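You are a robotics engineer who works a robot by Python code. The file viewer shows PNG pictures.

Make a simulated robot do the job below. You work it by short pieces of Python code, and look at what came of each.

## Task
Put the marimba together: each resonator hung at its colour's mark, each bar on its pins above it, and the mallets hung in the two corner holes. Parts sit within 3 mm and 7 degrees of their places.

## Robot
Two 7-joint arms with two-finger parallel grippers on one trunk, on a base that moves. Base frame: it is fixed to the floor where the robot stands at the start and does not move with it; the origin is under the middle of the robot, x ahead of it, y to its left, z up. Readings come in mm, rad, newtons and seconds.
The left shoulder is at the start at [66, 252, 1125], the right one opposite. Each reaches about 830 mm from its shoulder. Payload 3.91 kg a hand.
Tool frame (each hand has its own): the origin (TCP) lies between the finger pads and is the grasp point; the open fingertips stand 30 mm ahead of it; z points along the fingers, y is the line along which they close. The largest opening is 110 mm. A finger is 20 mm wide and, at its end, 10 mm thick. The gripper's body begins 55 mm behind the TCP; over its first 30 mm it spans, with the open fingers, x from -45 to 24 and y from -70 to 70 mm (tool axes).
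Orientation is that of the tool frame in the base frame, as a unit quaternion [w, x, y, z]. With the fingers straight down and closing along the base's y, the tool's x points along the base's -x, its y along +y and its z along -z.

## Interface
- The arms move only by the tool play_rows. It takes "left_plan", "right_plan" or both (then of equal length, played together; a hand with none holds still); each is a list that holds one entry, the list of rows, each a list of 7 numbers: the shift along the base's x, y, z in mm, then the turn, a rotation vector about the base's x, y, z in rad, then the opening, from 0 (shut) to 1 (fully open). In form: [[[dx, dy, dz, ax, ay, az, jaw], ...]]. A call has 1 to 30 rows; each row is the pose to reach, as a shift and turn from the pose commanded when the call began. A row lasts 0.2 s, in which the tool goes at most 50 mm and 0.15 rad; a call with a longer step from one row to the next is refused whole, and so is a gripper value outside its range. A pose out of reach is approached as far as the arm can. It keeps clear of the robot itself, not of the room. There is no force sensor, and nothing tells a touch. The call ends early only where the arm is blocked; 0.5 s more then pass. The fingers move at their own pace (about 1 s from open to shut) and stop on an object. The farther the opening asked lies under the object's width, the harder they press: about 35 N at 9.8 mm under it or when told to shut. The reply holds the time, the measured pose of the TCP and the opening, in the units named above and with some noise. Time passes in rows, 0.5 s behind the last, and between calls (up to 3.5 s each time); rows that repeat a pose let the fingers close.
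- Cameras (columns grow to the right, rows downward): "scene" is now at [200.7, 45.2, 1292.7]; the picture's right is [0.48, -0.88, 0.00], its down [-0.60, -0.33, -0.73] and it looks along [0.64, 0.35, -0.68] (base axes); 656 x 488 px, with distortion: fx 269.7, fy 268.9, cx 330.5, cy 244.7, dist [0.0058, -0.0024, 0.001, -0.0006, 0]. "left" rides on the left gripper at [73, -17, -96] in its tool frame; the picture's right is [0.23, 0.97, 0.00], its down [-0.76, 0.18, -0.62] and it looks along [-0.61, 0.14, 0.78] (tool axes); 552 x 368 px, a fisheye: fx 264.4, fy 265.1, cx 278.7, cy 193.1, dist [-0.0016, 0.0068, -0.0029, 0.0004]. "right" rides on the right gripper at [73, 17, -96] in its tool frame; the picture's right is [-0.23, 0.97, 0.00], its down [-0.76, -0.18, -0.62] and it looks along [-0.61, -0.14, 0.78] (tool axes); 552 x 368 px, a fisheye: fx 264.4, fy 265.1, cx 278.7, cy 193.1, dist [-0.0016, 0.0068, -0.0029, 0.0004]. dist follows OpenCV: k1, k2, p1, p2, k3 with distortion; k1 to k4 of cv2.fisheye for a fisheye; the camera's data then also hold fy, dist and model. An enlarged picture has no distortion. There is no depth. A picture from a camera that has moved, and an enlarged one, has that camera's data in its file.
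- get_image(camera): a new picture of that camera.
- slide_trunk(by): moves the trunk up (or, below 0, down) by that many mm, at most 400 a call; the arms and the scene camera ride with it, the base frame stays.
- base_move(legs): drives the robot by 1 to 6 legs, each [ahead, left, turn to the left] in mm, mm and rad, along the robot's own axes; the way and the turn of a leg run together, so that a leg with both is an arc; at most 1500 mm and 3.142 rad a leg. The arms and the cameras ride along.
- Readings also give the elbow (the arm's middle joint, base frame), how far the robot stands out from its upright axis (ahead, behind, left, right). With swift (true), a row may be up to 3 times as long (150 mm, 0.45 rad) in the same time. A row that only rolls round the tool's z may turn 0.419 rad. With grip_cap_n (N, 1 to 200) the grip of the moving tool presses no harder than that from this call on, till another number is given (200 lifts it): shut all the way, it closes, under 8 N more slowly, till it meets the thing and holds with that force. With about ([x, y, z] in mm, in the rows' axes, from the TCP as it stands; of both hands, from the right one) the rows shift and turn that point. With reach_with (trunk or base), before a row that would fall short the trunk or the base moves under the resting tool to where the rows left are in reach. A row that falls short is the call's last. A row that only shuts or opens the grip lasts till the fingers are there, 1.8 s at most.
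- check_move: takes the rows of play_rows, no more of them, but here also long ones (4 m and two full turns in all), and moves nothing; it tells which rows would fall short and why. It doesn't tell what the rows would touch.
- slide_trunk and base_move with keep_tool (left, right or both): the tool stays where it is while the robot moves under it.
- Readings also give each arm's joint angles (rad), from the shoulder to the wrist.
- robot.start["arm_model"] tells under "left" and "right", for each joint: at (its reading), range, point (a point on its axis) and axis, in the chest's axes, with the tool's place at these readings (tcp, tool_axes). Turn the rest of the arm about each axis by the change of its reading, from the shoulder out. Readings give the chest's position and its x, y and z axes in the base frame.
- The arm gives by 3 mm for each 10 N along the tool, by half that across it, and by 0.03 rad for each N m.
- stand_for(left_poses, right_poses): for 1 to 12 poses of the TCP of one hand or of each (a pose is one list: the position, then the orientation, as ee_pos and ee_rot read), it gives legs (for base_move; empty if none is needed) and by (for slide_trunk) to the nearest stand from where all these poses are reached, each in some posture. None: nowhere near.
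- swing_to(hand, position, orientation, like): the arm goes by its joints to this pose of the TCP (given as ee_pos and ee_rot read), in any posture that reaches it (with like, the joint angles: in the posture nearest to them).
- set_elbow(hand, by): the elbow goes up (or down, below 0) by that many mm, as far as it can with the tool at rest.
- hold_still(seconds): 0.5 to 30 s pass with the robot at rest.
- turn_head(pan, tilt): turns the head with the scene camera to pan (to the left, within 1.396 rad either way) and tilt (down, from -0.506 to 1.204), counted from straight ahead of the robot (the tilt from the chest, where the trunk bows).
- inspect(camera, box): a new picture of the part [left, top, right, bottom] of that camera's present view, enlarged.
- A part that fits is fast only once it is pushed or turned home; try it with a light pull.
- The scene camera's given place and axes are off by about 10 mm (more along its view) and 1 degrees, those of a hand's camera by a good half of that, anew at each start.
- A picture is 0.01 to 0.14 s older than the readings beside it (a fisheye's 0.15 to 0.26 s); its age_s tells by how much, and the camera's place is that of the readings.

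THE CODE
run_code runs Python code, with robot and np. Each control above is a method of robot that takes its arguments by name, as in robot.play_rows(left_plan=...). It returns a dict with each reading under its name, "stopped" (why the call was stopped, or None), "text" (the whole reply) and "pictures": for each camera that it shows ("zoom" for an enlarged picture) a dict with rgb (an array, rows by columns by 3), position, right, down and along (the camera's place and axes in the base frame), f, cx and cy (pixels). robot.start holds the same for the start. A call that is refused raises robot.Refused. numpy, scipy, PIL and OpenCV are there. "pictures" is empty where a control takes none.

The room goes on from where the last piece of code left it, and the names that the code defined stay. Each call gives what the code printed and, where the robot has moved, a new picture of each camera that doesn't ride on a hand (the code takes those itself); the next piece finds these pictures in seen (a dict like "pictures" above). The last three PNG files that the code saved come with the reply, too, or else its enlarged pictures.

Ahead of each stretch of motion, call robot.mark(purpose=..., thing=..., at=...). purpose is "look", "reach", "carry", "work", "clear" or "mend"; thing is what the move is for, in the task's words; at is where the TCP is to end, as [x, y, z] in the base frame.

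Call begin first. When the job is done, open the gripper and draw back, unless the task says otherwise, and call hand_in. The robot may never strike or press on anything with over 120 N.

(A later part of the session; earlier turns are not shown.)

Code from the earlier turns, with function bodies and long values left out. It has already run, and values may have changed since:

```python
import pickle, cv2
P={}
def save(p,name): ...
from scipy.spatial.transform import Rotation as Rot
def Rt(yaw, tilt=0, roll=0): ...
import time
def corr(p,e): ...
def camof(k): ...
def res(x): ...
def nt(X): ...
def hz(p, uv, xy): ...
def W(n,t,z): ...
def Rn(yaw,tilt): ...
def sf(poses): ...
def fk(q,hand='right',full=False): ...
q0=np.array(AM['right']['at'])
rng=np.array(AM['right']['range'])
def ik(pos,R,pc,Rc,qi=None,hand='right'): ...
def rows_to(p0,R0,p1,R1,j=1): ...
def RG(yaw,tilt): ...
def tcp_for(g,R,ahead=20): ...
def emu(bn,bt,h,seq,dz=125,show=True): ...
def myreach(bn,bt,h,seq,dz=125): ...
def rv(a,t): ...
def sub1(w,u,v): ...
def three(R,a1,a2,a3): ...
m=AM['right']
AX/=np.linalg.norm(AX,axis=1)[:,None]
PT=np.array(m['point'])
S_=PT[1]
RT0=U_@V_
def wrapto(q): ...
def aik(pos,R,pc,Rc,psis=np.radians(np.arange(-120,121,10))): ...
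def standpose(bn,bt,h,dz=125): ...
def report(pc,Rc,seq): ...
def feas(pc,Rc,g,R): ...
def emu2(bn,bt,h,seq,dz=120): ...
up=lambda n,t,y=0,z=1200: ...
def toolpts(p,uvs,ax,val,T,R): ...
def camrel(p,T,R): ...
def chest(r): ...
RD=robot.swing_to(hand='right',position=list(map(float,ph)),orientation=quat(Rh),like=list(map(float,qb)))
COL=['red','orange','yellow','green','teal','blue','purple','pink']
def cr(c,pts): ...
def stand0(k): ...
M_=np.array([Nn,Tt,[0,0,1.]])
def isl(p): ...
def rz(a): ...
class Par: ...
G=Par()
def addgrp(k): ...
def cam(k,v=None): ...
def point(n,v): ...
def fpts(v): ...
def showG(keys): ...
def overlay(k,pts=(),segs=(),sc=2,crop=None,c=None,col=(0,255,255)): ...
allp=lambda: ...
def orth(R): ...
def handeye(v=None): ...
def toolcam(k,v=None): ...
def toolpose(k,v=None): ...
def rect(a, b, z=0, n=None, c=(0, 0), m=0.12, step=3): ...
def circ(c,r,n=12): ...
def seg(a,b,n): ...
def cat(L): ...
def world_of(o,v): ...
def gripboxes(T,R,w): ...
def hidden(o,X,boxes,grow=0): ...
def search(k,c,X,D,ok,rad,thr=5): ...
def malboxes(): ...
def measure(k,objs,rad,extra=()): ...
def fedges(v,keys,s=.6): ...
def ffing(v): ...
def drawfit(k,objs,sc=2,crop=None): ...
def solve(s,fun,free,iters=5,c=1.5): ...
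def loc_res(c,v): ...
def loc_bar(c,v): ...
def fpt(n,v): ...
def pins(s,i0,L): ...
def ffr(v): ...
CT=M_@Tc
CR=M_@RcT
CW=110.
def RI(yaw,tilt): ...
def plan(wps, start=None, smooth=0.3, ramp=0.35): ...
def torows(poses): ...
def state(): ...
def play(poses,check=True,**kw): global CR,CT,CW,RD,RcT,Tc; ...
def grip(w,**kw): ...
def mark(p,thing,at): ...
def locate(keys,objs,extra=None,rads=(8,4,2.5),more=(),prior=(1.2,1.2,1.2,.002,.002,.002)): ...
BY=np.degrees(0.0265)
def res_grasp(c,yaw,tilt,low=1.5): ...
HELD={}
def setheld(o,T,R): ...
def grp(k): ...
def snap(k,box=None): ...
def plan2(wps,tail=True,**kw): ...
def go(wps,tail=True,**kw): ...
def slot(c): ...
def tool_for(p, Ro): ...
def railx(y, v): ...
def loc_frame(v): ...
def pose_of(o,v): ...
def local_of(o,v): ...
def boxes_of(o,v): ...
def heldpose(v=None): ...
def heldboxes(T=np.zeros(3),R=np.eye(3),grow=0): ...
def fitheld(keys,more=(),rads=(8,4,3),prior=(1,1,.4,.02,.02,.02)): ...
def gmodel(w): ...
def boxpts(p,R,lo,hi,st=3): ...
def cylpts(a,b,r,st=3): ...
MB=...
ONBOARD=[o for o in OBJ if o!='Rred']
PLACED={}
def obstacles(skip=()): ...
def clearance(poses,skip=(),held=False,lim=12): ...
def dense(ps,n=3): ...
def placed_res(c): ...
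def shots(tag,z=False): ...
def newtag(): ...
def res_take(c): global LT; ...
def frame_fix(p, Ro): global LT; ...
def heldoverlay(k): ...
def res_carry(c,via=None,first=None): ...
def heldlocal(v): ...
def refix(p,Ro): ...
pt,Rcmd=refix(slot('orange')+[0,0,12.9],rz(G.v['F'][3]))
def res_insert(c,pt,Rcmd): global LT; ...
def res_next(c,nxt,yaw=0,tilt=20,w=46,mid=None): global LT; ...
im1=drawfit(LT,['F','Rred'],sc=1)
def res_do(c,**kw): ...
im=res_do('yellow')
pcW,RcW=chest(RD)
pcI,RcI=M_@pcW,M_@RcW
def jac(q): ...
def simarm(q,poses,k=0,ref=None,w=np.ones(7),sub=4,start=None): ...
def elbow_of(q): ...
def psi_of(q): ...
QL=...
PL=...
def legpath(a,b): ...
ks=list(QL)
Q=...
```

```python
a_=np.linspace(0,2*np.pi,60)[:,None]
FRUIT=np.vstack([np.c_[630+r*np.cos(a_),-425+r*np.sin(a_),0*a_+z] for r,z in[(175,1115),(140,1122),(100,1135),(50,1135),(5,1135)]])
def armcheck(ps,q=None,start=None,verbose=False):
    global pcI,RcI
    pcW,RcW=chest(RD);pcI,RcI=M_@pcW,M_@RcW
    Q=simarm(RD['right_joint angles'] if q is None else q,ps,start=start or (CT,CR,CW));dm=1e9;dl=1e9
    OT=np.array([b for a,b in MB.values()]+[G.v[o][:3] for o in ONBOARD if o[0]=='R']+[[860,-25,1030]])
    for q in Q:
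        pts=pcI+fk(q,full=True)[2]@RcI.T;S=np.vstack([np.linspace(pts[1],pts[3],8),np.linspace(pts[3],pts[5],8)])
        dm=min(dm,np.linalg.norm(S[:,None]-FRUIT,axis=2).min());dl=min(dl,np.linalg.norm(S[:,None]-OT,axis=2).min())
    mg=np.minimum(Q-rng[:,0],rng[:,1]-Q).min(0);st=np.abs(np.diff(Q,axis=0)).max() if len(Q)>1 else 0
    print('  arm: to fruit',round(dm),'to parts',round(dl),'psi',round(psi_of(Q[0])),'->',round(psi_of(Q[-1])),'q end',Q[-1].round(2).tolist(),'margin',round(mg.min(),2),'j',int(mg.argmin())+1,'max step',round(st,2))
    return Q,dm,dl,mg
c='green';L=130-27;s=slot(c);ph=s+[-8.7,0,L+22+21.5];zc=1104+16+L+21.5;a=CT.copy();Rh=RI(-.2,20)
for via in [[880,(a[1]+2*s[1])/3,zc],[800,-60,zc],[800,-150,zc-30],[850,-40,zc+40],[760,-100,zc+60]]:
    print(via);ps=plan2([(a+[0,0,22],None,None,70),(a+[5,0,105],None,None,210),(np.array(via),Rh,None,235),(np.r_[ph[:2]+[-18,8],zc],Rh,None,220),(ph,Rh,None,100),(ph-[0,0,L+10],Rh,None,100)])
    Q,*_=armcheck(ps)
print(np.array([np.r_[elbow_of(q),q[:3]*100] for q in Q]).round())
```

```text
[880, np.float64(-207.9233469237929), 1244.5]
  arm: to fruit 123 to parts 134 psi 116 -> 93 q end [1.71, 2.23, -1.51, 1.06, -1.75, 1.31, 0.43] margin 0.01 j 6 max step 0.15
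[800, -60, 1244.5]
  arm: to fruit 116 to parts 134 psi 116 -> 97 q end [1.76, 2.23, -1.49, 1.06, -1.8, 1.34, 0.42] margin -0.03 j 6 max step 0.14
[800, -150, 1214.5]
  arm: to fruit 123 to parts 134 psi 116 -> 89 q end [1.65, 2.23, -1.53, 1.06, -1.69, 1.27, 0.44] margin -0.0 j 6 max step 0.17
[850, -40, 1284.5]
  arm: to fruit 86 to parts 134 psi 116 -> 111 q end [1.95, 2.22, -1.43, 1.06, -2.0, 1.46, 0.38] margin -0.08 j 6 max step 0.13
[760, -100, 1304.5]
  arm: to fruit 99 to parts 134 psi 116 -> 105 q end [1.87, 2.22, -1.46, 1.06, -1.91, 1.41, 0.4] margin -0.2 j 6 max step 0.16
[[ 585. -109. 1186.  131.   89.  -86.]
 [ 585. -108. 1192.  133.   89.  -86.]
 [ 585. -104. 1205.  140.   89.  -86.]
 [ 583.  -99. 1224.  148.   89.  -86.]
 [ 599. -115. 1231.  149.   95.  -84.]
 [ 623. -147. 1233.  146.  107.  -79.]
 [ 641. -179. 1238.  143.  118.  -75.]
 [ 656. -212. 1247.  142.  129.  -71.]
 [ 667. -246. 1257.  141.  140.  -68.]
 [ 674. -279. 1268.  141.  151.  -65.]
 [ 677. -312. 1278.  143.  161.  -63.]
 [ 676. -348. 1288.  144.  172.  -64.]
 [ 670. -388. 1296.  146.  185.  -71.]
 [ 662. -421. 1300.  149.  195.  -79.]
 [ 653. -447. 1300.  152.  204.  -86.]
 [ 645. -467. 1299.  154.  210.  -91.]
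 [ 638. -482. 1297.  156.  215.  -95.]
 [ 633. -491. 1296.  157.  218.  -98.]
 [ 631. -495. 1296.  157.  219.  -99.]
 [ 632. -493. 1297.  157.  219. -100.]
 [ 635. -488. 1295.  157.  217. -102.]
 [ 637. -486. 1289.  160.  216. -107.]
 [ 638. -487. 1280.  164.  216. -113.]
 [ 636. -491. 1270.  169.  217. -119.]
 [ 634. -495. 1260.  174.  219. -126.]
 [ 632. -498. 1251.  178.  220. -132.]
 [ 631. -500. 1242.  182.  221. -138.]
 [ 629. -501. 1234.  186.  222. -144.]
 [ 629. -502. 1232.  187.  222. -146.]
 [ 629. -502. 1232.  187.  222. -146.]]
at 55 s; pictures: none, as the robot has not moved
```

```python
HELD.update(o='Rgreen',p=CR.T@(G.v['Rgreen'][:3]-CT),R=CR.T@rz(G.v['Rgreen'][3]))
for first,via in [([(a+[0,0,22],None,None,70),(a+[6,-3,80],None,None,200)],[[735,30,1195],[850,-220,zc-15]]),([(a+[0,0,22],None,None,70),(a+[12,-3,75],None,None,200)],[[730,60,1175],[790,-150,1200],[890,-320,zc]]),([(a+[0,0,22],None,None,70),(a+[20,-8,75],None,None,200)],[[722,60,1165],[760,-140,1190],[890,-330,zc]])]:
    ps=plan2(first+[(np.array(v),Rh,None,235) for v in via]+[(np.r_[ph[:2]+[-18,8],zc],Rh,None,220),(ph,Rh,None,100)])
    Q,*_=armcheck(ps);print(len(ps),clearance(dense(ps)[3:],skip=['Rgreen'],held=True,lim=25))
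```

```text
arm: to fruit 124 to parts 134 psi 116 -> 95 q end [1.44, 2.2, -1.17, 0.95, -1.67, 1.48, 0.36] margin -0.01 j 6 max step 0.16
23 {'Rpurple/held': (8.8, 7), 'pins/held': (18.1, 46), 'Ryellow/held': (24.8, 65)}
  arm: to fruit 123 to parts 134 psi 116 -> 92 q end [1.4, 2.21, -1.19, 0.95, -1.62, 1.46, 0.36] margin 0.02 j 6 max step 0.18
23 {'Rpurple/held': (7.2, 7), 'pins/held': (23.9, 51), 'Ryellow/held': (24.8, 65)}
  arm: to fruit 119 to parts 134 psi 116 -> 91 q end [1.39, 2.21, -1.2, 0.95, -1.6, 1.44, 0.36] margin 0.04 j 6 max step 0.19
23 {'Rpurple/held': (4.0, 7), 'Rteal/held': (23.2, 14), 'grey/held': (23.4, 19), 'pins/held': (23.9, 51), 'Ryellow/held': (24.8, 65)}
at 55 s; pictures: none, as the robot has not moved
```

```python
def nullmove(q,dz):
    q=np.array(q,float);T0,R0_=fk(q);z0=elbow_of(q)[2]
    for i in range(400):
        T,RT,pts,J=jac(q);n=np.linalg.svd(J)[2][-1];g=elbow_of(q+1e-4*n)[2]-elbow_of(q)[2]
        e=np.r_[(T0-T)/300,Rot.from_matrix(R0_@RT.T).as_rotvec()];q2=q+np.linalg.pinv(J)@e+.01*n*np.sign(g*dz)
        if (np.minimum(q2-rng[:,0],rng[:,1]-q2)<.03).any(): break
        q=q2
        if abs(elbow_of(q)[2]-z0)>=abs(dz): break
    return q
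first=[(a+[0,0,22],None,None,70),(a+[5,0,95],None,None,200)]
for dz in[30,50,70,90]:
    q=nullmove(RD['right_joint angles'],dz);print(dz,q.round(2).tolist())
    for via in[[[800,-120,zc-25]],[[730,40,1185],[790,-160,1200],[890,-330,zc]]]:
        ps=plan2(first+[(np.array(v),Rh,None,235) for v in via]+[(np.r_[ph[:2]+[-18,8],zc],Rh,None,220),(ph,Rh,None,100),(ph-[0,0,L+10],Rh,None,100)])
        Q,*_=armcheck(ps,q)
```

```text
30 [1.47, 0.95, -1.2, 1.03, -2.13, 1.65, 1.58]
  arm: to fruit 96 to parts 157 psi 103 -> 106 q end [1.89, 2.22, -1.45, 1.06, -1.93, 1.42, 0.4] margin 0.09 j 6 max step 0.16
  arm: to fruit 102 to parts 157 psi 103 -> 103 q end [1.85, 2.22, -1.46, 1.06, -1.89, 1.4, 0.41] margin 0.08 j 6 max step 0.2
50 [1.59, 0.97, -1.44, 1.03, -2.0, 1.58, 1.62]
  arm: to fruit 69 to parts 172 psi 94 -> 118 q end [2.05, 2.21, -1.4, 1.06, -2.1, 1.52, 0.35] margin 0.03 j 6 max step 0.16
  arm: to fruit 77 to parts 172 psi 94 -> 115 q end [2.01, 2.21, -1.42, 1.06, -2.05, 1.49, 0.37] margin 0.06 j 6 max step 0.2
70 [1.72, 0.97, -1.68, 1.03, -1.87, 1.51, 1.65]
  arm: to fruit 44 to parts 176 psi 85 -> 130 q end [2.22, 2.19, -1.36, 1.06, -2.28, 1.61, 0.29] margin -0.06 j 6 max step 0.16
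  arm: to fruit 52 to parts 176 psi 85 -> 126 q end [2.17, 2.19, -1.37, 1.06, -2.22, 1.58, 0.31] margin -0.06 j 6 max step 0.2
90 [1.84, 0.95, -1.92, 1.03, -1.73, 1.43, 1.67]
  arm: to fruit 31 to parts 178 psi 76 -> 142 q end [2.4, 2.16, -1.32, 1.06, -2.47, 1.68, 0.21] margin -0.14 j 6 max step 0.16
  arm: to fruit 33 to parts 178 psi 76 -> 137 q end [2.33, 2.17, -1.33, 1.06, -2.39, 1.66, 0.24] margin -0.17 j 6 max step 0.2
at 55 s; pictures: none, as the robot has not moved
```

```python
def res_carry(c,via=None,first=None,dry=False):
    L=130-9*COL.index(c);Rf=rz(G.v['F'][3]);s=slot(c);ph,Rh=tool_for(s+[0,0,L+22],Rf);a=CT.copy();dz=ph[2]-(s[2]+L+22)
    zc=1104+16+L+dz
    wps=(first or [(a+[0,0,22],None,None,70),(a+[5,0,105],None,None,210)])+[(np.array(v[:3],float),v[3] if len(v)>3 else Rh,None,235) for v in via]+[(np.r_[ph[:2]+[-18,8],zc],Rh,None,220),(ph,Rh,None,100)]
    ps=plan2(wps);cl=clearance(dense(ps)[3:],held=True,lim=12,skip=['R'+c]);print(len(ps),cl)
    Q,dm,dl,mg=armcheck(ps+plan([(ph-[0,0,L+10],None,None,100)],start=ps[-1]))
    if dry: return Q
    assert all(v[0]>4 for v in cl.values()) and dm>100 and mg.min()>.05
    mark('carry',c+' resonator',tool_for(s+[0,0,12],Rf)[0]);play(ps)
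    return frame_fix(s+[0,0,12.9],Rf)
Rl=rv(np.array([1.,0,0]),np.radians(10))@CR
kw=dict(first=[(a+[0,0,24],None,None,70),(a+[8,4,85],Rl,None,180)],via=[(728,70,1178,Rl),(790,-150,1200),(890,-320,1240)])
Q=res_carry('green',dry=True,**kw)
```

```text
23 {}
  arm: to fruit 117 to parts 134 psi 116 -> 85 q end [1.6, 2.23, -1.54, 1.06, -1.63, 1.23, 0.45] margin 0.18 j 6 max step 0.19
at 55 s; pictures: none, as the robot has not moved
```

```python
im=res_do('green',**kw);save(im,'a.png')
```

```text
t 55.8 stop None tcp [ 667.8  196.2 1053. ] err [-0.1 -0.5  0.5] rot [-0.05, -0.16, -0.12] w 30.8 elbow [ 584. -113. 1183.] q [1.3, 0.89, -0.86, 1.03, -2.35, 1.75, 1.51] chest [185.8, -314.2, 1259.2] {"right joints allow a turn about the tool's z of": [1.745, -4.538]}
  seen 210 med 0.54 tool [ 667.4  196.5 1053.2] vs cmd [-0.4 -0.2  0.7] [-0.16, -0.02, -0.07] g [-0.1  0.3 -0.6] [-0.11, 0.13, 0.01]
  held at [ 1.  -0.3 24. ] [0.16, 0.02, 2.06]
23 {}
  arm: to fruit 116 to parts 134 psi 116 -> 85 q end [1.6, 2.24, -1.54, 1.06, -1.63, 1.24, 0.46] margin 0.18 j 6 max step 0.19
t 60.7 stop None tcp [ 986.3 -410.6 1209.3] err [ 1.2 -0.3 -0.1] rot [-0.17, 0.19, 0.01] w 30.8 elbow [ 627. -490. 1327.] q [1.35, 2.22, -1.21, 0.94, -1.56, 1.43, 0.38] chest [185.5, -313.5, 1258.7] {"right joints allow a turn about the tool's z of": [2.618, -3.316]}
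  seen 625 med 0.26 tool [ 985.3 -409.9 1207.9] vs cmd [ 0.1  0.4 -1.5] [-0.15, 0.2, -0.0] g [-0.3 -0.5  1.4] [-0.02, -0.02, 0.01]
  held rel target [ -0.    0.3 110.6] [-0.15, 0.2, -0.0]
  held 81 med 0.25 shift [ 0.2  0.1 -0.1] deg [-0.02, 0.04, -0.39] sd [0.03, 0.03, 0.14] [0.22, 0.03, 0.12]
  held rel target [  0.2   0.4 110.4] [-0.17, 0.25, -0.4]
t 63.0 stop None tcp [ 985.3 -411.2 1097.6] err [ 0.4 -0.4  0.1] rot [-0.03, 0.03, 0.14] w 30.8 elbow [ 627. -504. 1284.] q [1.57, 2.24, -1.55, 1.07, -1.61, 1.22, 0.45] chest [185.8, -314.6, 1259.8] {"right joints allow a turn about the tool's z of": [2.618, -3.316]}
  seen 347 med 0.4 tool [ 984.2 -410.6 1097.8] vs cmd [-0.7  0.3  0.3] [-0.24, -0.09, 0.04] g [-0.5  1.2 -0.1] [0.17, 0.15, 0.14]
  held 69 med 0.35 shift [-0.   0.  -0.2] deg [-0.06, 0.05, -0.07] sd [0.03, 0.03, 0.16] [0.22, 0.03, 0.13]
  collar top rel slot [-0.7 -0.1 13.1]
at 63 s; pictures: scene, a.png
```

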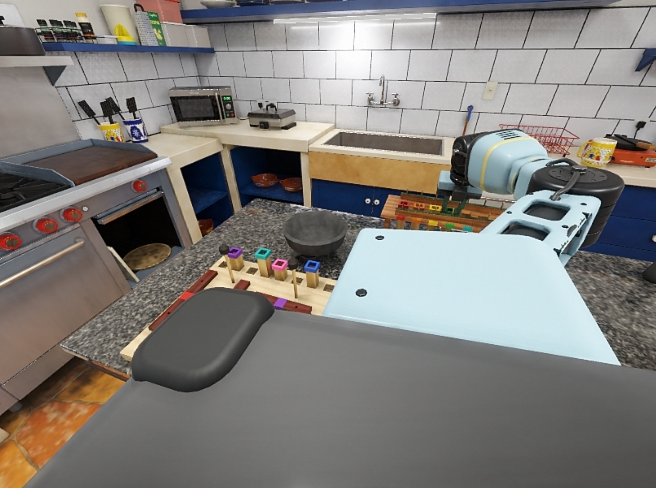

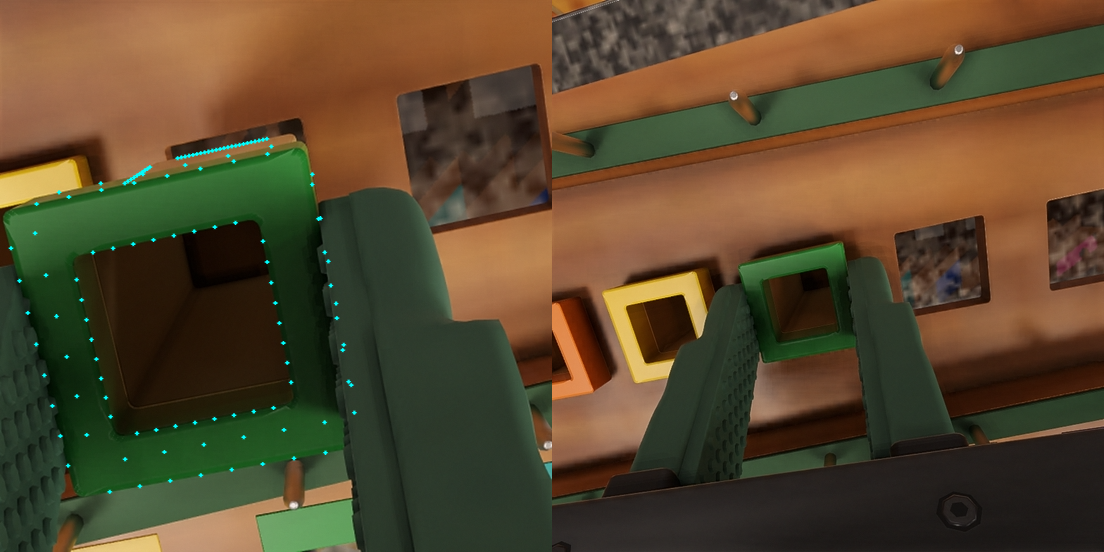

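```python
def malpts(b,t):
    u=(t-b)/np.linalg.norm(t-b);return np.vstack([circ(t,7,16)[0],circ(t-4*u,12.4,24)[0],circ(t-17*u,12.4,24)[0],circ(b,4.5,12)[0]])
ims=[]
for k,cr_ in[('z1c',(190,100,450,440)),('z3a',(320,20,480,180)),('z2d',(110,180,270,370)),('z0a',(120,60,260,330)),('r8',(150,350,300,500))]:
    im=overlay(k,malpts(np.array([623,126,944.]),np.array([623,126,1065.5])),sc=3,crop=cr_);ims.append(cv2.resize(im,None,fx=600/im.shape[0],fy=600/im.shape[0]))
save(np.hstack(ims),'a.png')
def boxsegs(T,R,lo,hi):
    import itertools
    V=[np.array(x,float) for x in itertools.product(*zip(lo,hi))];return [(T+R@a,T+R@b) for i,a in enumerate(V) for b in V[i+1:] if (a!=b).sum()==1]
T,R=toolpose('r2z');addgrp('z4g')
im1=overlay('z4g',segs=[s for nm,lo,hi in gmodel(110) for s in boxsegs(T,R,lo,hi)],sc=2)
T,R=toolpose('r6');im2=overlay('z6',segs=[s for nm,lo,hi in gmodel(31) for s in boxsegs(T,R,lo,hi)],sc=4,crop=(230,0,500,240))
save(im1,'b.png');save(im2,'c.png')
for c in COL[4:]:
    for yaw,tl in[(0,20),(0,15),(0,10),(90,20),(-90,20),(180,20)]:
        pg,Rg=res_grasp(c,yaw,tl,2);print(c,yaw,tl,clearance([(pg,Rg,42)],skip=['R'+x for x in COL[:COL.index(c)+1]],lim=15))
```

```text
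teal 0 20 {}
teal 0 15 {}
teal 0 10 {}
teal 90 20 {}
teal -90 20 {}
teal 180 20 {}
blue 0 20 {'MR/back': (1.6, 0), 'MR/rail': (10.5, 0), 'MR/car': (11.5, 0), 'MR/fin': (11.7, 0)}
blue 0 15 {'MR/back': (5.7, 0)}
blue 0 10 {'MR/back': (10.1, 0)}
blue 90 20 {}
blue -90 20 {'MR/fin': (8.3, 0), 'MR/car': (14.1, 0)}
blue 180 20 {}
purple 0 20 {'ML/back': (-4.0, 0), 'ML/rail': (1.6, 0), 'ML/car': (7.3, 0), 'ML/fin': (9.3, 0)}
purple 0 15 {'ML/back': (-2.7, 0), 'ML/rail': (7.8, 0), 'ML/car': (13.5, 0)}
purple 0 10 {'ML/back': (1.0, 0), 'ML/rail': (13.5, 0)}
purple 90 20 {'ML/rail': (6.6, 0), 'ML/car': (8.3, 0), 'ML/fin': (9.2, 0)}
purple -90 20 {}
purple 180 20 {}
pink 0 20 {'MR/rail': (-1.8, 0)}
pink 0 15 {'MR/rail': (3.0, 0)}
pink 0 10 {'MR/rail': (8.9, 0)}
pink 90 20 {'MR/rail': (6.8, 0)}
pink -90 20 {}
pink 180 20 {}
at 63 s; pictures: b.png, c.png
```

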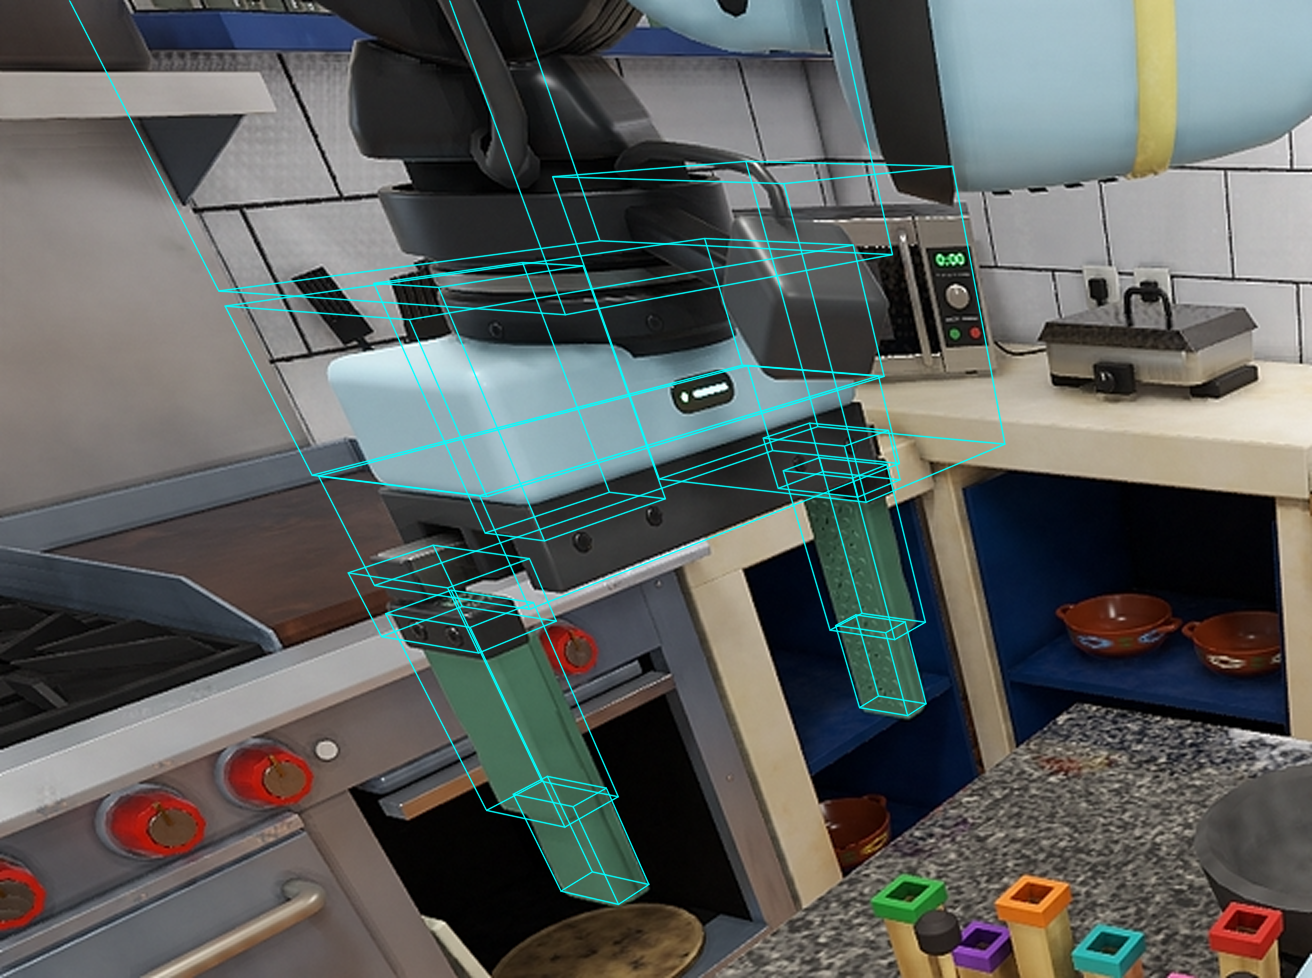

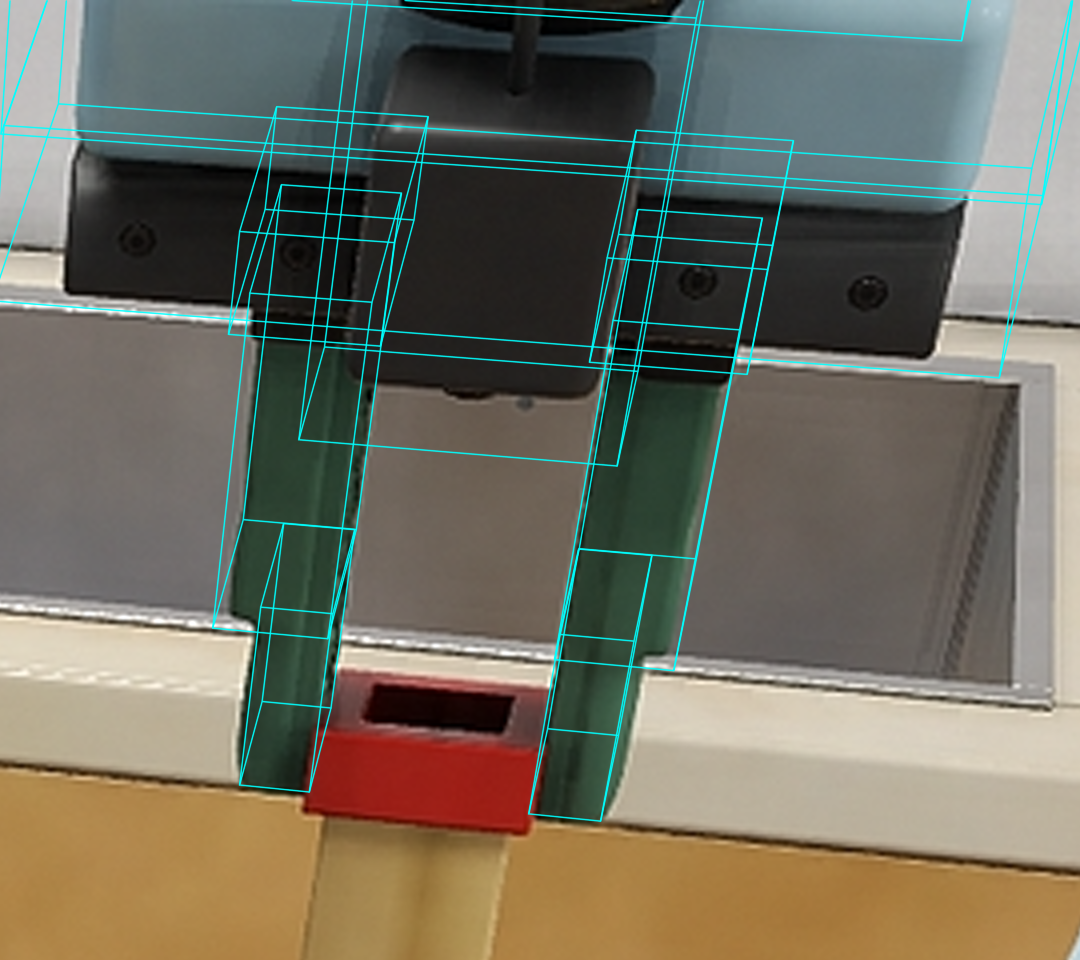

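View /workdir/runs/start0/a.png

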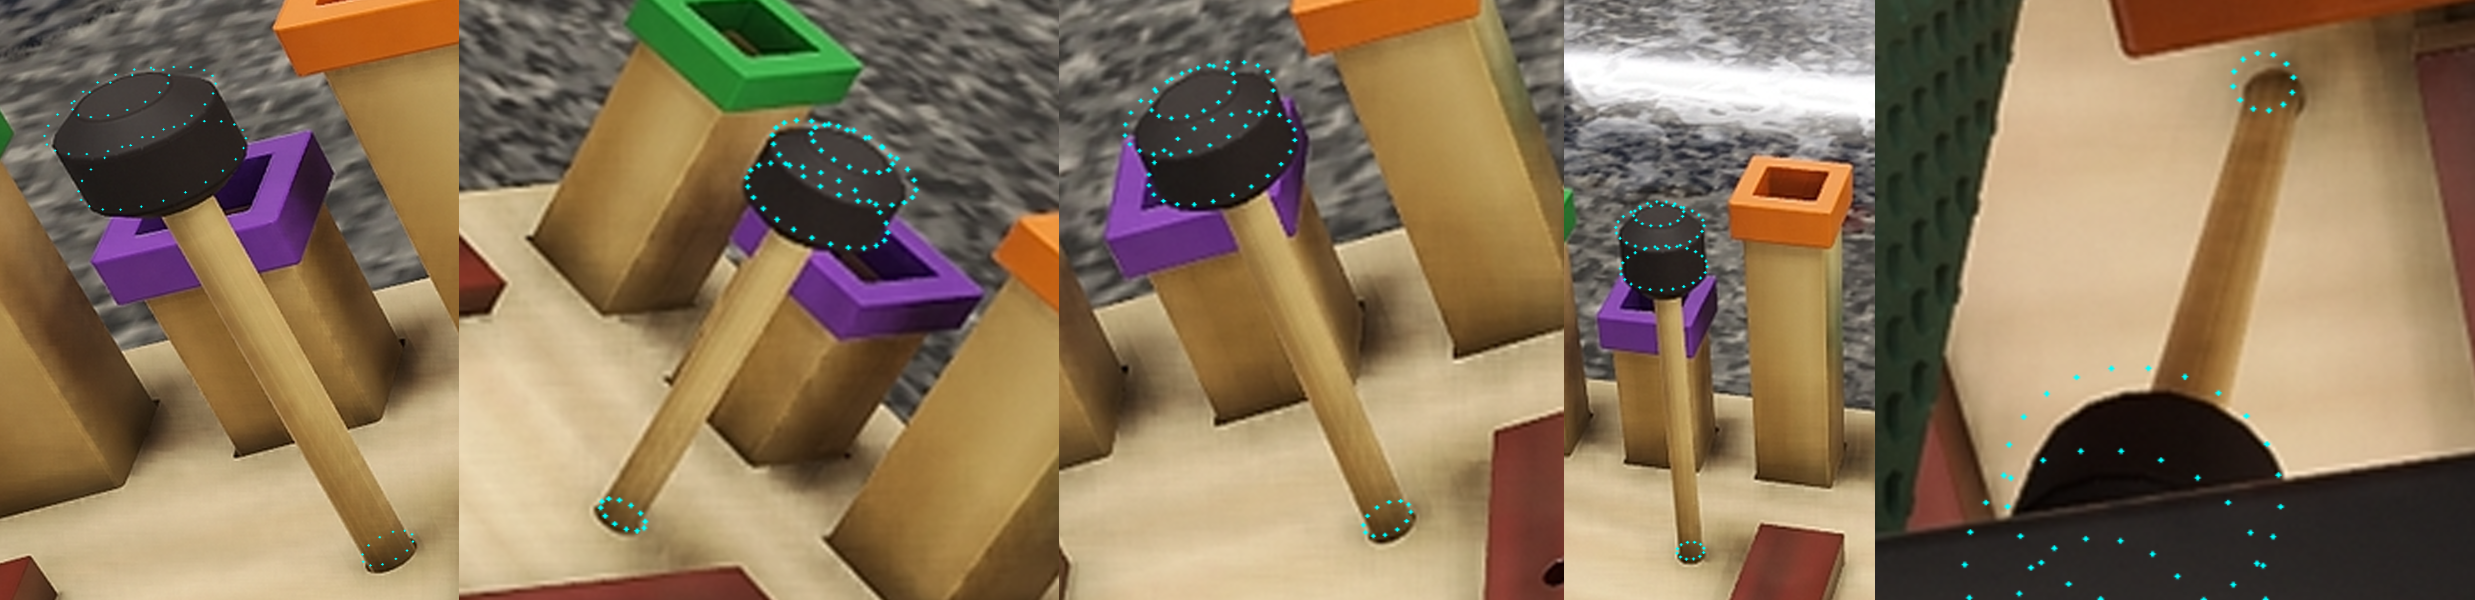

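```python
def gmodel(w):
    h=w/2;L=[]
    for s in(1,-1):
        for nm,x,y0,y1,z0,z1 in[('tip',10,h,h+10.3,26,30.5),('tip2',11,h,h+12,0,26),('fin',12,h,h+15,-50,2),('car',13,h-1,h+16,-60,-44)]:
            L.append((nm,[-x,min(s*y0,s*y1),z0],[x,max(s*y0,s*y1),z1]))
    return L+[('rail',[-24,-57.5,-78],[24,57.5,-54.5]),('body',[-25,-58,-108],[25,58,-76]),('back',[-45,-17.5,-100],[-24,17.5,-54.5]),('cam',[55,-3,-130],[100,38,-82]),('wrist',[-45,-45,-240],[45,45,-108])]
MB={'R':(np.array([626.5,-63.2,944]),np.array([626.3,-63.2,1065.3])),'L':(np.array([621.8,125,944.]),np.array([621.8,125,1065.3]))}
def obstacles(skip=()):
    O={o:np.vstack([boxpts(*b) for b in boxes_of(o,G.v)]) for o in ONBOARD+list(PLACED) if o not in skip}
    for k,(a,b) in MB.items():
        if 'M'+k not in skip: O['M'+k]=np.vstack([cylpts(a,b,4),cylpts(b-[0,0,18],b-[0,0,4.5],12.2,2),circ(b,7)[0],circ(b-[0,0,2.2],9.6,16)[0]])
    O['rails']=np.vstack([boxpts(*b) for b in boxes_of('F',G.v)])
    O['pins']=np.vstack([cylpts(fpt(f'pin_{c}_{s}',G.v)-[0,0,20],fpt(f'pin_{c}_{s}',G.v),2,5) for c in COL for s in'FN'])
    a=np.linspace(0,2*np.pi,120)[:,None]
    O['fruit']=np.vstack([np.c_[630+r*np.cos(a),-425+r*np.sin(a),0*a+z] for r,z in[(175,1112),(140,1120),(100,1135),(50,1135)]])
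    O['grey']=np.c_[860+110*np.cos(a),-25+110*np.sin(a),0*a+1030]
    return O
def res_grasp(c,yaw,tilt,low=2.,fwd=0):
    R=RI(yaw+BY,tilt);top=G.v['R'+c][:3];fw=rz(np.radians(yaw+BY))[:,0]
    C_=top+[0,0,-12+low+9.6*np.sin(np.radians(tilt))]+fw*(4.2*np.tan(np.radians(tilt))+fwd)
    return C_-30*R[:,2],R
SH=pcI+RcI@S_;print(SH)
for c,opts in dict(teal=[(0,20,0)],blue=[(0,20,0),(0,20,4),(90,20,0)],purple=[(90,20,0),(90,20,4),(90,22,4)],pink=[(0,24,0),(0,24,4),(90,24,0),(90,24,4),(90,24,6)]).items():
    for yaw,tl,fwd in opts:
        pg,Rg=res_grasp(c,yaw,tl,2,fwd);Rp=RI(0,tl);top=slot(c)+[0,0,130-9*COL.index(c)+22];wr=top+[fwd+1.5,0,-7]-220*Rp[:,2]
        print(c,yaw,tl,fwd,'reach',round(np.linalg.norm(wr-SH)),clearance([(pg,Rg,40)],skip=['R'+x for x in COL[:COL.index(c)+1]],lim=15))
```

```text
[ 343.7 -329.5 1256.4]
teal 0 20 0 reach 603 {}
blue 0 20 0 reach 612 {'MR/back': (7.0, 0), 'MR/rail': (12.2, 0), 'MR/fin': (13.6, 0), 'MR/car': (14.2, 0)}
blue 0 20 4 reach 616 {'MR/back': (5.8, 0), 'MR/rail': (13.1, 0)}
blue 90 20 0 reach 612 {}
purple 90 20 0 reach 625 {'ML/rail': (9.4, 0), 'ML/fin': (9.7, 0), 'ML/car': (10.3, 0)}
purple 90 20 4 reach 629 {'ML/rail': (8.1, 0), 'ML/car': (9.6, 0), 'ML/fin': (9.7, 0)}
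purple 90 22 4 reach 622 {'ML/rail': (8.0, 0), 'ML/car': (9.6, 0), 'ML/fin': (9.7, 0)}
pink 0 24 0 reach 627 {'MR/rail': (1.3, 0), 'MR/body': (12.7, 0)}
pink 0 24 4 reach 631 {'MR/rail': (2.2, 0), 'MR/body': (12.1, 0)}
pink 90 24 0 reach 627 {'MR/rail': (2.0, 0), 'MR/body': (10.3, 0)}
pink 90 24 4 reach 631 {'MR/rail': (5.7, 0), 'MR/body': (10.9, 0)}
pink 90 24 6 reach 633 {'MR/rail': (7.5, 0), 'MR/body': (11.8, 0)}
at 63 s; pictures: none, as the robot has not moved
```

```python
GR=dict(teal=(0,20,0),blue=(0,20,0),purple=(90,21,0),pink=(90,24,5))
def wp_reach(a,Ra,pg,Rg,w,lift=True,hi=0):
    zc=max(pg[2]+60,1125)
    return ([(a+[0,0,22],None,37.5,90),(a+[-8,4,62],None,37.5,180)] if lift else [])+([(np.array([860,(2*a[1]+pg[1])/3,1165+hi]),Ra,w,235)] if hi or a[1]<-440 else [])+[(np.r_[pg[:2]+[25,-10],zc+15+hi*.5],Rg,w,235),(pg+[0,0,40],Rg,w,180),(pg,Rg,w,70)]
def simcycle(q,st,cs,hi=0,lift0=False):
    for j,c in enumerate(cs):
        yaw,tl,fwd=GR[c];pg,Rg=res_grasp(c,yaw,tl,2,fwd)
        ps=plan(wp_reach(st[0],st[1],pg,Rg,42,lift=(j>0 or lift0),hi=hi),start=st);print(c,'reach',len(ps),end='');Q,*_=armcheck(ps,q,st);q=Q[-1];st=ps[-1]
        L=130-9*COL.index(c);Rp=RI(0,tl);s=slot(c);pt=s+[fwd+1.5,0,6]-30*Rp[:,2];zc=pt[2]+L+45;a=st[0]
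        ps=plan([(a+[0,0,22],None,None,70),(a+[5,0,105],None,None,210),(np.array([800,min(a[1]-60,-130),zc-35]),Rp,None,235),(np.array([890,(s[1]-260)/2,zc]),Rp,None,235),(np.r_[pt[:2]+[-18,8],zc],Rp,None,220),(pt+[0,0,L+10],Rp,None,100),(pt,Rp,None,100)],start=st)
        print(c,'carry',len(ps),end='');Q,*_=armcheck(ps,q,st);q=Q[-1];st=ps[-1]
st=(CT+[-8,4,62],CR,37.5);q1=simarm(RD['right_joint angles'],plan([(st[0],None,None,100)]))[-1];print(psi_of(q1),elbow_of(q1))
for dz,hi in[(110,0),(110,40)]:
    q=nullmove(q1,dz);print('raise',dz,round(psi_of(q)),q.round(2).tolist());simcycle(q,st,COL[4:],hi)
```

```text
85.81910658684825 [ 621.  -508.2 1309.2]
raise 110 30 [0.73, 2.29, -1.66, 1.09, -0.63, 0.87, 0.2]
teal reach 18  arm: to fruit 188 to parts 173 psi 29 -> -6 q end [-0.63, 2.76, -0.5, 1.7, -0.45, 0.44, 1.35] margin -0.21 j 2 max step 0.15
teal carry 26  arm: to fruit 178 to parts 177 psi -6 -> 35 q end [1.0, 2.23, -1.85, 1.0, -0.72, 0.84, 0.13] margin -0.22 j 2 max step 0.19
blue reach 19  arm: to fruit 179 to parts 150 psi 36 -> -11 q end [-0.48, 2.77, -0.77, 2.13, -0.58, 0.08, 1.33] margin -0.22 j 2 max step 0.2
blue carry 24  arm: to fruit 174 to parts 155 psi -11 -> 40 q end [1.13, 2.26, -1.91, 0.9, -0.76, 0.9, 0.03] margin -0.25 j 2 max step 0.21
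purple reach 26  arm: to fruit 174 to parts 158 psi 40 -> 46 q end [-0.62, 2.07, 0.13, 1.4, -0.96, 0.64, -0.16] margin 0.02 j 2 max step 0.21
purple carry 33  arm: to fruit 164 to parts 162 psi 47 -> 52 q end [1.32, 2.3, -1.89, 0.8, -0.92, 0.98, -0.04] margin -0.06 j 2 max step 0.21
pink reach 26  arm: to fruit 153 to parts 138 psi 52 -> 60 q end [0.59, 1.89, -0.94, 1.86, -1.41, 0.63, 0.03] margin -0.05 j 2 max step 0.22
pink carry 34  arm: to fruit 146 to parts 142 psi 60 -> 68 q end [1.52, 2.32, -1.78, 0.65, -1.15, 1.05, -0.14] margin -0.08 j 2 max step 0.25
raise 110 29 [0.72, 2.29, -1.66, 1.09, -0.62, 0.87, 0.2]
teal reach 19  arm: to fruit 188 to parts 173 psi 29 -> -8 q end [-0.64, 2.78, -0.52, 1.7, -0.38, 0.43, 1.3] margin -0.23 j 2 max step 0.16
teal carry 26  arm: to fruit 179 to parts 177 psi -7 -> 33 q end [0.97, 2.22, -1.86, 1.0, -0.68, 0.82, 0.11] margin -0.25 j 2 max step 0.19
blue reach 20  arm: to fruit 179 to parts 150 psi 33 -> -12 q end [-0.49, 2.77, -0.78, 2.13, -0.48, 0.07, 1.24] margin -0.26 j 2 max step 0.19
blue carry 24  arm: to fruit 174 to parts 155 psi -11 -> 37 q end [1.1, 2.25, -1.93, 0.9, -0.7, 0.88, 0.01] margin -0.27 j 2 max step 0.21
purple reach 27  arm: to fruit 175 to parts 158 psi 37 -> 42 q end [-0.61, 2.11, 0.07, 1.4, -0.87, 0.61, -0.2] margin -0.04 j 2 max step 0.19
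purple carry 33  arm: to fruit 168 to parts 162 psi 43 -> 45 q end [1.26, 2.28, -1.95, 0.8, -0.8, 0.94, -0.07] margin -0.06 j 2 max step 0.21
pink reach 27  arm: to fruit 164 to parts 138 psi 45 -> 53 q end [0.37, 1.95, -0.81, 1.86, -1.31, 0.53, -0.01] margin -0.11 j 2 max step 0.21
pink carry 34  arm: to fruit 151 to parts 142 psi 53 -> 59 q end [1.45, 2.31, -1.89, 0.65, -0.98, 1.0, -0.17] margin -0.09 j 2 max step 0.25
at 63 s; pictures: none, as the robot has not moved
```

```python
for dz,hi in[(50,0),(65,0),(80,0)]:
    q=nullmove(q1,dz);print('raise',dz,round(psi_of(q)),q.round(2).tolist());simcycle(q,st,COL[4:],hi)
```

```text
raise 50 64 [1.17, 2.29, -1.48, 1.09, -1.25, 1.13, 0.42]
teal reach 18  arm: to fruit 177 to parts 173 psi 63 -> 59 q end [-0.47, 1.97, 0.2, 1.7, -1.64, 1.21, 1.93] margin 0.22 j 2 max step 0.37
teal carry 26  arm: to fruit 149 to parts 177 psi 59 -> 75 q end [1.49, 2.28, -1.62, 1.0, -1.44, 1.14, 0.32] margin 0.09 j 2 max step 0.39
blue reach 19  arm: to fruit 150 to parts 150 psi 76 -> 68 q end [0.85, 1.9, -1.05, 2.13, -1.87, 1.29, 1.97] margin 0.08 j 2 max step 0.2
blue carry 24  arm: to fruit 138 to parts 155 psi 68 -> 83 q end [1.6, 2.31, -1.58, 0.9, -1.52, 1.2, 0.19] margin 0.07 j 2 max step 0.21
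purple reach 26  arm: to fruit 105 to parts 151 psi 83 -> 93 q end [1.15, 1.35, -1.04, 1.4, -1.69, 1.16, 0.01] margin 0.13 j 2 max step 0.19
purple carry 33  arm: to fruit 106 to parts 154 psi 94 -> 97 q end [1.74, 2.33, -1.47, 0.8, -1.68, 1.28, 0.05] margin 0.07 j 2 max step 0.21
pink reach 26  arm: to fruit 118 to parts 138 psi 97 -> 79 q end [1.52, 1.81, -1.63, 1.86, -1.62, 0.91, 0.05] margin 0.05 j 2 max step 0.22
pink carry 34  arm: to fruit 105 to parts 142 psi 80 -> 109 q end [1.83, 2.32, -1.34, 0.65, -1.82, 1.28, -0.12] margin 0.04 j 2 max step 0.25
raise 65 57 [1.08, 2.3, -1.52, 1.09, -1.13, 1.07, 0.39]
teal reach 18  arm: to fruit 180 to parts 173 psi 56 -> 43 q end [-0.43, 2.17, -0.02, 1.7, -1.46, 1.0, 1.93] margin 0.2 j 2 max step 0.2
teal carry 26  arm: to fruit 160 to parts 177 psi 44 -> 66 q end [1.37, 2.28, -1.68, 1.0, -1.28, 1.06, 0.3] margin 0.05 j 2 max step 0.2
blue reach 19  arm: to fruit 161 to parts 150 psi 66 -> 57 q end [0.48, 2.0, -0.82, 2.13, -1.8, 1.12, 2.01] margin 0.05 j 2 max step 0.2
blue carry 24  arm: to fruit 150 to parts 155 psi 57 -> 73 q end [1.48, 2.31, -1.66, 0.9, -1.35, 1.12, 0.18] margin 0.03 j 2 max step 0.21
purple reach 26  arm: to fruit 85 to parts 143 psi 73 -> 99 q end [0.92, 1.31, -0.73, 1.4, -1.76, 1.24, -0.0] margin 0.11 j 2 max step 0.19
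purple carry 33  arm: to fruit 86 to parts 146 psi 100 -> 87 q end [1.65, 2.33, -1.56, 0.8, -1.53, 1.21, 0.05] margin 0.03 j 2 max step 0.21
pink reach 26  arm: to fruit 126 to parts 138 psi 87 -> 76 q end [1.33, 1.81, -1.47, 1.86, -1.59, 0.86, 0.06] margin 0.02 j 2 max step 0.22
pink carry 34  arm: to fruit 116 to parts 142 psi 76 -> 100 q end [1.76, 2.33, -1.44, 0.65, -1.69, 1.23, -0.11] margin 0.01 j 2 max step 0.25
raise 80 49 [0.98, 2.3, -1.56, 1.09, -1.0, 1.0, 0.35]
teal reach 18  arm: to fruit 183 to parts 173 psi 48 -> 24 q end [-0.47, 2.41, -0.22, 1.7, -1.2, 0.74, 1.85] margin 0.15 j 2 max step 0.15
teal carry 26  arm: to fruit 169 to parts 177 psi 25 -> 56 q end [1.26, 2.27, -1.73, 1.0, -1.12, 0.98, 0.26] margin 0.01 j 2 max step 0.19
blue reach 19  arm: to fruit 170 to parts 150 psi 56 -> 35 q end [0.07, 2.24, -0.67, 2.13, -1.67, 0.78, 2.08] margin 0.02 j 2 max step 0.2
blue carry 24  arm: to fruit 161 to parts 155 psi 35 -> 62 q end [1.37, 2.3, -1.75, 0.9, -1.17, 1.04, 0.15] margin -0.0 j 2 max step 0.21
purple reach 26  arm: to fruit 49 to parts 124 psi 62 -> 112 q end [0.7, 1.19, -0.35, 1.4, -1.91, 1.38, -0.04] margin 0.09 j 2 max step 0.29
purple carry 33  arm: to fruit 51 to parts 127 psi 112 -> 77 q end [1.55, 2.33, -1.66, 0.8, -1.36, 1.14, 0.04] margin -0.0 j 2 max step 0.21
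pink reach 26  arm: to fruit 132 to parts 138 psi 77 -> 72 q end [1.12, 1.82, -1.32, 1.86, -1.55, 0.81, 0.06] margin -0.0 j 2 max step 0.22
pink carry 34  arm: to fruit 126 to parts 142 psi 73 -> 91 q end [1.69, 2.34, -1.54, 0.65, -1.54, 1.18, -0.11] margin -0.02 j 2 max step 0.25
at 63 s; pictures: none, as the robot has not moved
```

```python
KX=[np.array([[0,-a[2],a[1]],[a[2],0,-a[0]],[-a[1],a[0],0]]) for a in AX];KX2=[k@k for k in KX];I3=np.eye(3);TCP0=np.array(m['tcp'])
def jac(q):
    R=I3;p=np.zeros(3);pts=np.empty((7,3));axs=np.empty((7,3));d=q-q0;s=np.sin(d);c=1-np.cos(d)
    for i in range(7):
        pts[i]=R@PT[i]+p;axs[i]=R@AX[i];R=R@(I3+s[i]*KX[i]+c[i]*KX2[i]);p=pts[i]-R@PT[i]
    T=R@TCP0+p;r=(T-pts)/300;J=np.empty((6,7));J[3:]=axs.T
    J[0]=axs[:,1]*r[:,2]-axs[:,2]*r[:,1];J[1]=axs[:,2]*r[:,0]-axs[:,0]*r[:,2];J[2]=axs[:,0]*r[:,1]-axs[:,1]*r[:,0]
    return T,R@RT0,pts,J
I6=1e-5*np.eye(6)
def fastsim(q,poses,start,sub=3):
    q=np.array(q,float);Q=[];PP=[];prev=start;err=0
    for cur in poses:
        for s in range(1,sub+1):
            f=s/sub;pt=RcI.T@(prev[0]*(1-f)+cur[0]*f-pcI);Rr=RcI.T@(prev[1]*(1-f)+cur[1]*f)
            for it in range(2 if s==sub else 1):
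                T,RT,pts,J=jac(q);D=Rr@RT.T;e=np.array([*((pt-T)/300),(D[2,1]-D[1,2])/2,(D[0,2]-D[2,0])/2,(D[1,0]-D[0,1])/2])
                q=q+J.T@np.linalg.solve(J@J.T+I6,e)
        err=max(err,np.linalg.norm(e));prev=cur;Q.append(q.copy());PP.append(pts)
    return np.array(Q),pcI+np.array(PP)@RcI.T,err
def lowpts(held):
    X=[[0,25,31],[0,-25,31],[-45,0,-54],[-24,57,-54],[-24,-57,-54]]
    if held:
        o=HELD['o']
        Y=[[0,0,-(130-9*COL.index(o[1:]))]] if o[0]=='R' else [[0,0,-HELD.get('len',140)]] if o[0]=='M' else [[x,0,-12] for x in np.linspace(-1,1,7)*G.v['L'+o[1:]][0]/2]
        X+=list(np.array(Y)@HELD['R'].T+HELD['p'])
    return np.array(X,float)
def heightgap(X,skip=()):
    cyl=[(b[0],b[1],12+26,b[2]+14) for k,(a,b) in MB.items() if 'M'+k not in skip]+[(*G.v[o][:2],20+24,G.v[o][2]+12) for o in ONBOARD if o[0]=='R' and o not in skip]+[(860,-25,145,1050),(630,-425,215,1165)]
    g=X[:,2]-975
    for x,y,r,z in cyl: g=np.minimum(g,np.maximum(np.hypot(X[:,0]-x,X[:,1]-y)-r,X[:,2]-z))
    f=G.v['F'];return np.minimum(g,np.maximum(np.maximum(np.abs(X[:,0]-f[0])-100,np.abs(X[:,1]-f[1])-245),X[:,2]-(f[2]+41+12)))
def optpath(pre,post,w,held,psi=55,q=None,start=None,after=(),seed=0,n=260,skip=(),wpsi=.03):
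    global pcI,RcI
    pcW,RcW=chest(RD);pcI,RcI=M_@pcW,M_@RcW
    q=np.array(RD['right_joint angles'] if q is None else q);start=start or (CT,CR,CW)
    A=pre[-1][0] if pre else start[0];Ra=[start[1]]+[x[1] for x in pre if x[1] is not None];Ra=Ra[-1];B,Rb=post[0][0],post[0][1];rvab=Rot.from_matrix(Rb@Ra.T).as_rotvec();LP=lowpts(held)
    def build(x): return list(pre)+[(A+(B-A)*f+x[4*i:4*i+3],Rot.from_rotvec(rvab*np.clip(f+x[4*i+3]/150,0,1)).as_matrix()@Ra,w,235) for i,f in enumerate([1/3,2/3])]+list(post)
    def cost(x):
        wp=build(x);pts=[(A,Ra)]+[(a[0],a[1]) for a in wp[len(pre):len(pre)+3]]
        T=sum(max(np.linalg.norm(b[0]-a[0])/235,np.arccos(np.clip((np.trace(b[1]@a[1].T)-1)/2,-1,1))/.68) for a,b in zip(pts,pts[1:]))
        ln=sum(np.linalg.norm(b[0]-a[0]) for a,b in zip(pts,pts[1:]))
        X=np.vstack([(a[0]*(1-f)+b[0]*f)+LP@(a[1]*(1-f)+b[1]*f).T for a,b in zip(pts,pts[1:]) for f in np.linspace(0,1,10)])
        gap=heightgap(X,skip);c=T+ln/500+.15*np.clip(-gap,0,None).sum()
        seq=[];prev=start
        for p_,R_,_,_ in wp+list(after):
            R_=prev[1] if R_ is None else R_;k=max(1,int(np.linalg.norm(p_-prev[0])/45+.99),int(np.arccos(np.clip((np.trace(R_@prev[1].T)-1)/2,-1,1))/.2+.99))
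            dv=Rot.from_matrix(R_@prev[1].T).as_rotvec();RR=Rot.from_rotvec(np.outer(np.arange(1,k+1)/k,dv)).as_matrix()@prev[1]
            seq+=[(prev[0]+(p_-prev[0])*(j+1)/k,RR[j]) for j in range(k)];prev=(p_,R_)
        Q,PP,err=fastsim(q,seq,start,2)
        mg=np.minimum(Q-rng[:,0],rng[:,1]-Q).min(1);S=np.concatenate([PP[:,3]*(1-f)+PP[:,j]*f for j in(1,5) for f in(0,.2,.45)])
        dm=np.linalg.norm(S[:,None]-FRUIT[::3],axis=2).min();st=np.abs(np.diff(Q,axis=0)).max()
        a=PP[-1,5]-PP[-1,1];a/=np.linalg.norm(a);u=np.array([0,0,1.])-a*a[2];e=PP[-1,3]-PP[-1,1];ps_=np.degrees(np.arctan2(e@np.cross(a,u),e@u))
        return c+25*max(0,.16-mg.min())+.08*max(0,135-dm)+6*max(0,st-.3)+wpsi*max(0,abs(ps_-psi)-6)+200*max(0,err-.01)+3*(Q[-1,1]<1.6)+8*max(0,.5-Q[:,3].min())
    rs=np.random.RandomState(seed);best=np.array([0,0,25,0,0,0,25,0.]);cb=cost(best);sg=45
    for i in range(n):
        x=best+rs.randn(8)*sg*(rs.rand(8)<.5);c=cost(x)
        if c<cb: best,cb=x,c
        sg=max(6,sg*.992)
    print('  via',best.round(),'cost',round(cb,2));return build(best)
t0=time.time()
pg,Rg=res_grasp('teal',0,20)
for dz in[0,60]:
    q=nullmove(q1,dz) if dz else q1
    wp=optpath([],[(pg+[0,0,55],Rg,42,235),(pg,Rg,42,70)],42,False,psi=45,q=q,start=st,skip=['Rteal'])
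    ps=plan2(wp,start=st);print(len(ps),end='');armcheck(ps,q,st)
print(time.time()-t0)
```

```text
via [ 17. -78.   6. -94.  30. -57. -39.  27.] cost 8.78
19  arm: to fruit 121 to parts 164 psi 85 -> 90 q end [1.33, 1.42, -1.25, 1.7, -1.97, 1.62, 1.84] margin 0.19 j 2 max step 0.2
  via [ -6.  -4.  23.   6.  -0.   2.  22. -23.] cost 3.51
19  arm: to fruit 180 to parts 173 psi 58 -> 50 q end [-0.43, 2.08, 0.07, 1.7, -1.54, 1.09, 1.94] margin 0.18 j 2 max step 0.24
5.670941352844238
at 63 s; pictures: none, as the robot has not moved
```

```python
def runpath(wp,purpose,thing,held=False,skip=(),mincl=3,first=3,at=None,ignore=(),**kw):
    ps=plan2(wp);cl=clearance(dense(ps)[first:],held=held,lim=10,skip=skip);print(len(ps),'rows',cl)
    Q,dm,dl,mg=armcheck(ps)
    assert all(v[0]>mincl for k,v in cl.items() if k.split('/')[0] not in ignore) and dm>100 and dl>85 and mg.min()>.03
    mark(purpose,thing,ps[-1][0] if at is None else at);play(ps,**kw)
def res_reach(nxt,pre,psi=45,w=42,prev=None):
    global LT
    yaw,tl,fwd=GR[nxt];pg,Rg=res_grasp(nxt,yaw,tl,2,fwd)
    up=max(55,1065+16+32-pg[2])
    wp=optpath(pre,[(pg+[0,0,up],Rg,w,235),(pg+[0,0,20],Rg,w,150),(pg,Rg,w,60)],w,False,psi=psi,skip=['R'+nxt])
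    runpath(wp,'reach',nxt+' resonator',skip=['R'+nxt],ignore=list(PLACED))
    LT=newtag();T,R=locate(shots(LT),ONBOARD);d=R.T@(G.v['R'+nxt][:3]-T);print('  top in tool',d);return d
mark('clear','green resonator',CT+[-8,4,62]);grip(37.5);placed_res('green');a=CT.copy()
go([(a+[0,0,22],None,37.5,90),(a+[-8,4,62],None,37.5,160)],tail=False)
RD=robot.set_elbow(hand='right',by=62);state()
res_reach('teal',[])
save(P[LT]['rgb'],'a.png')
```

```text
t 63.6 stop None tcp [ 985.4 -411.2 1097.6] err [ 0.5 -0.4  0.1] rot [-0.03, 0.03, 0.14] w 37.9 elbow [ 627. -504. 1284.] q [1.57, 2.24, -1.55, 1.07, -1.61, 1.22, 0.45] chest [185.8, -314.6, 1259.8] {"right joints allow a turn about the tool's z of": [2.618, -3.316]}
t 65.1 stop None tcp [ 977.6 -406.9 1160.4] err [ 0.7 -0.1  0.9] rot [-0.03, 0.03, 0.14] w 37.9 elbow [ 624. -508. 1307.] q [1.47, 2.26, -1.37, 1.09, -1.6, 1.34, 0.45] chest [186.0, -314.3, 1258.9] {"right joints allow a turn about the tool's z of": [2.618, -3.316]}
t 66.2 stop None tcp [ 977.6 -407.4 1160.3] err [ 0.7 -0.6  0.8] rot [-0.04, -0.08, 0.14] w 37.9 elbow [ 615. -489. 1368.] q [1.12, 2.3, -1.5, 1.09, -1.19, 1.09, 0.41] chest [185.8, -313.9, 1259.0] {}
  via [ -7.  -1.  20. -36.   1. -12.  22.   2.] cost 3.49
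18 rows {}
  arm: to fruit 179 to parts 173 psi 59 -> 50 q end [-0.43, 2.08, 0.06, 1.71, -1.54, 1.09, 1.94] margin 0.18 j 2 max step 0.25
t 70.2 stop None tcp [ 671.6   55.8 1042.3] err [-0.3 -0.1 -1.1] rot [-0.04, -0.04, -0.11] w 41.8 elbow [ 631. -210. 1377.] q [-0.43, 2.08, 0.06, 1.7, -1.54, 1.09, 1.94] chest [186.0, -314.1, 1259.0] {"right joints allow a turn about the tool's z of": [1.047, -4.887]}
  seen 292 med 0.33 tool [ 671.6   55.5 1043.6] vs cmd [-0.3 -0.4  0.2] [0.03, 0.15, -0.03] g [ 0.4 -0.2 -0.2] [-0.21, -0.0, -0.07]
  top in tool [ 1.1 -0.4 23.5]
at 70 s; pictures: scene, a.png
```

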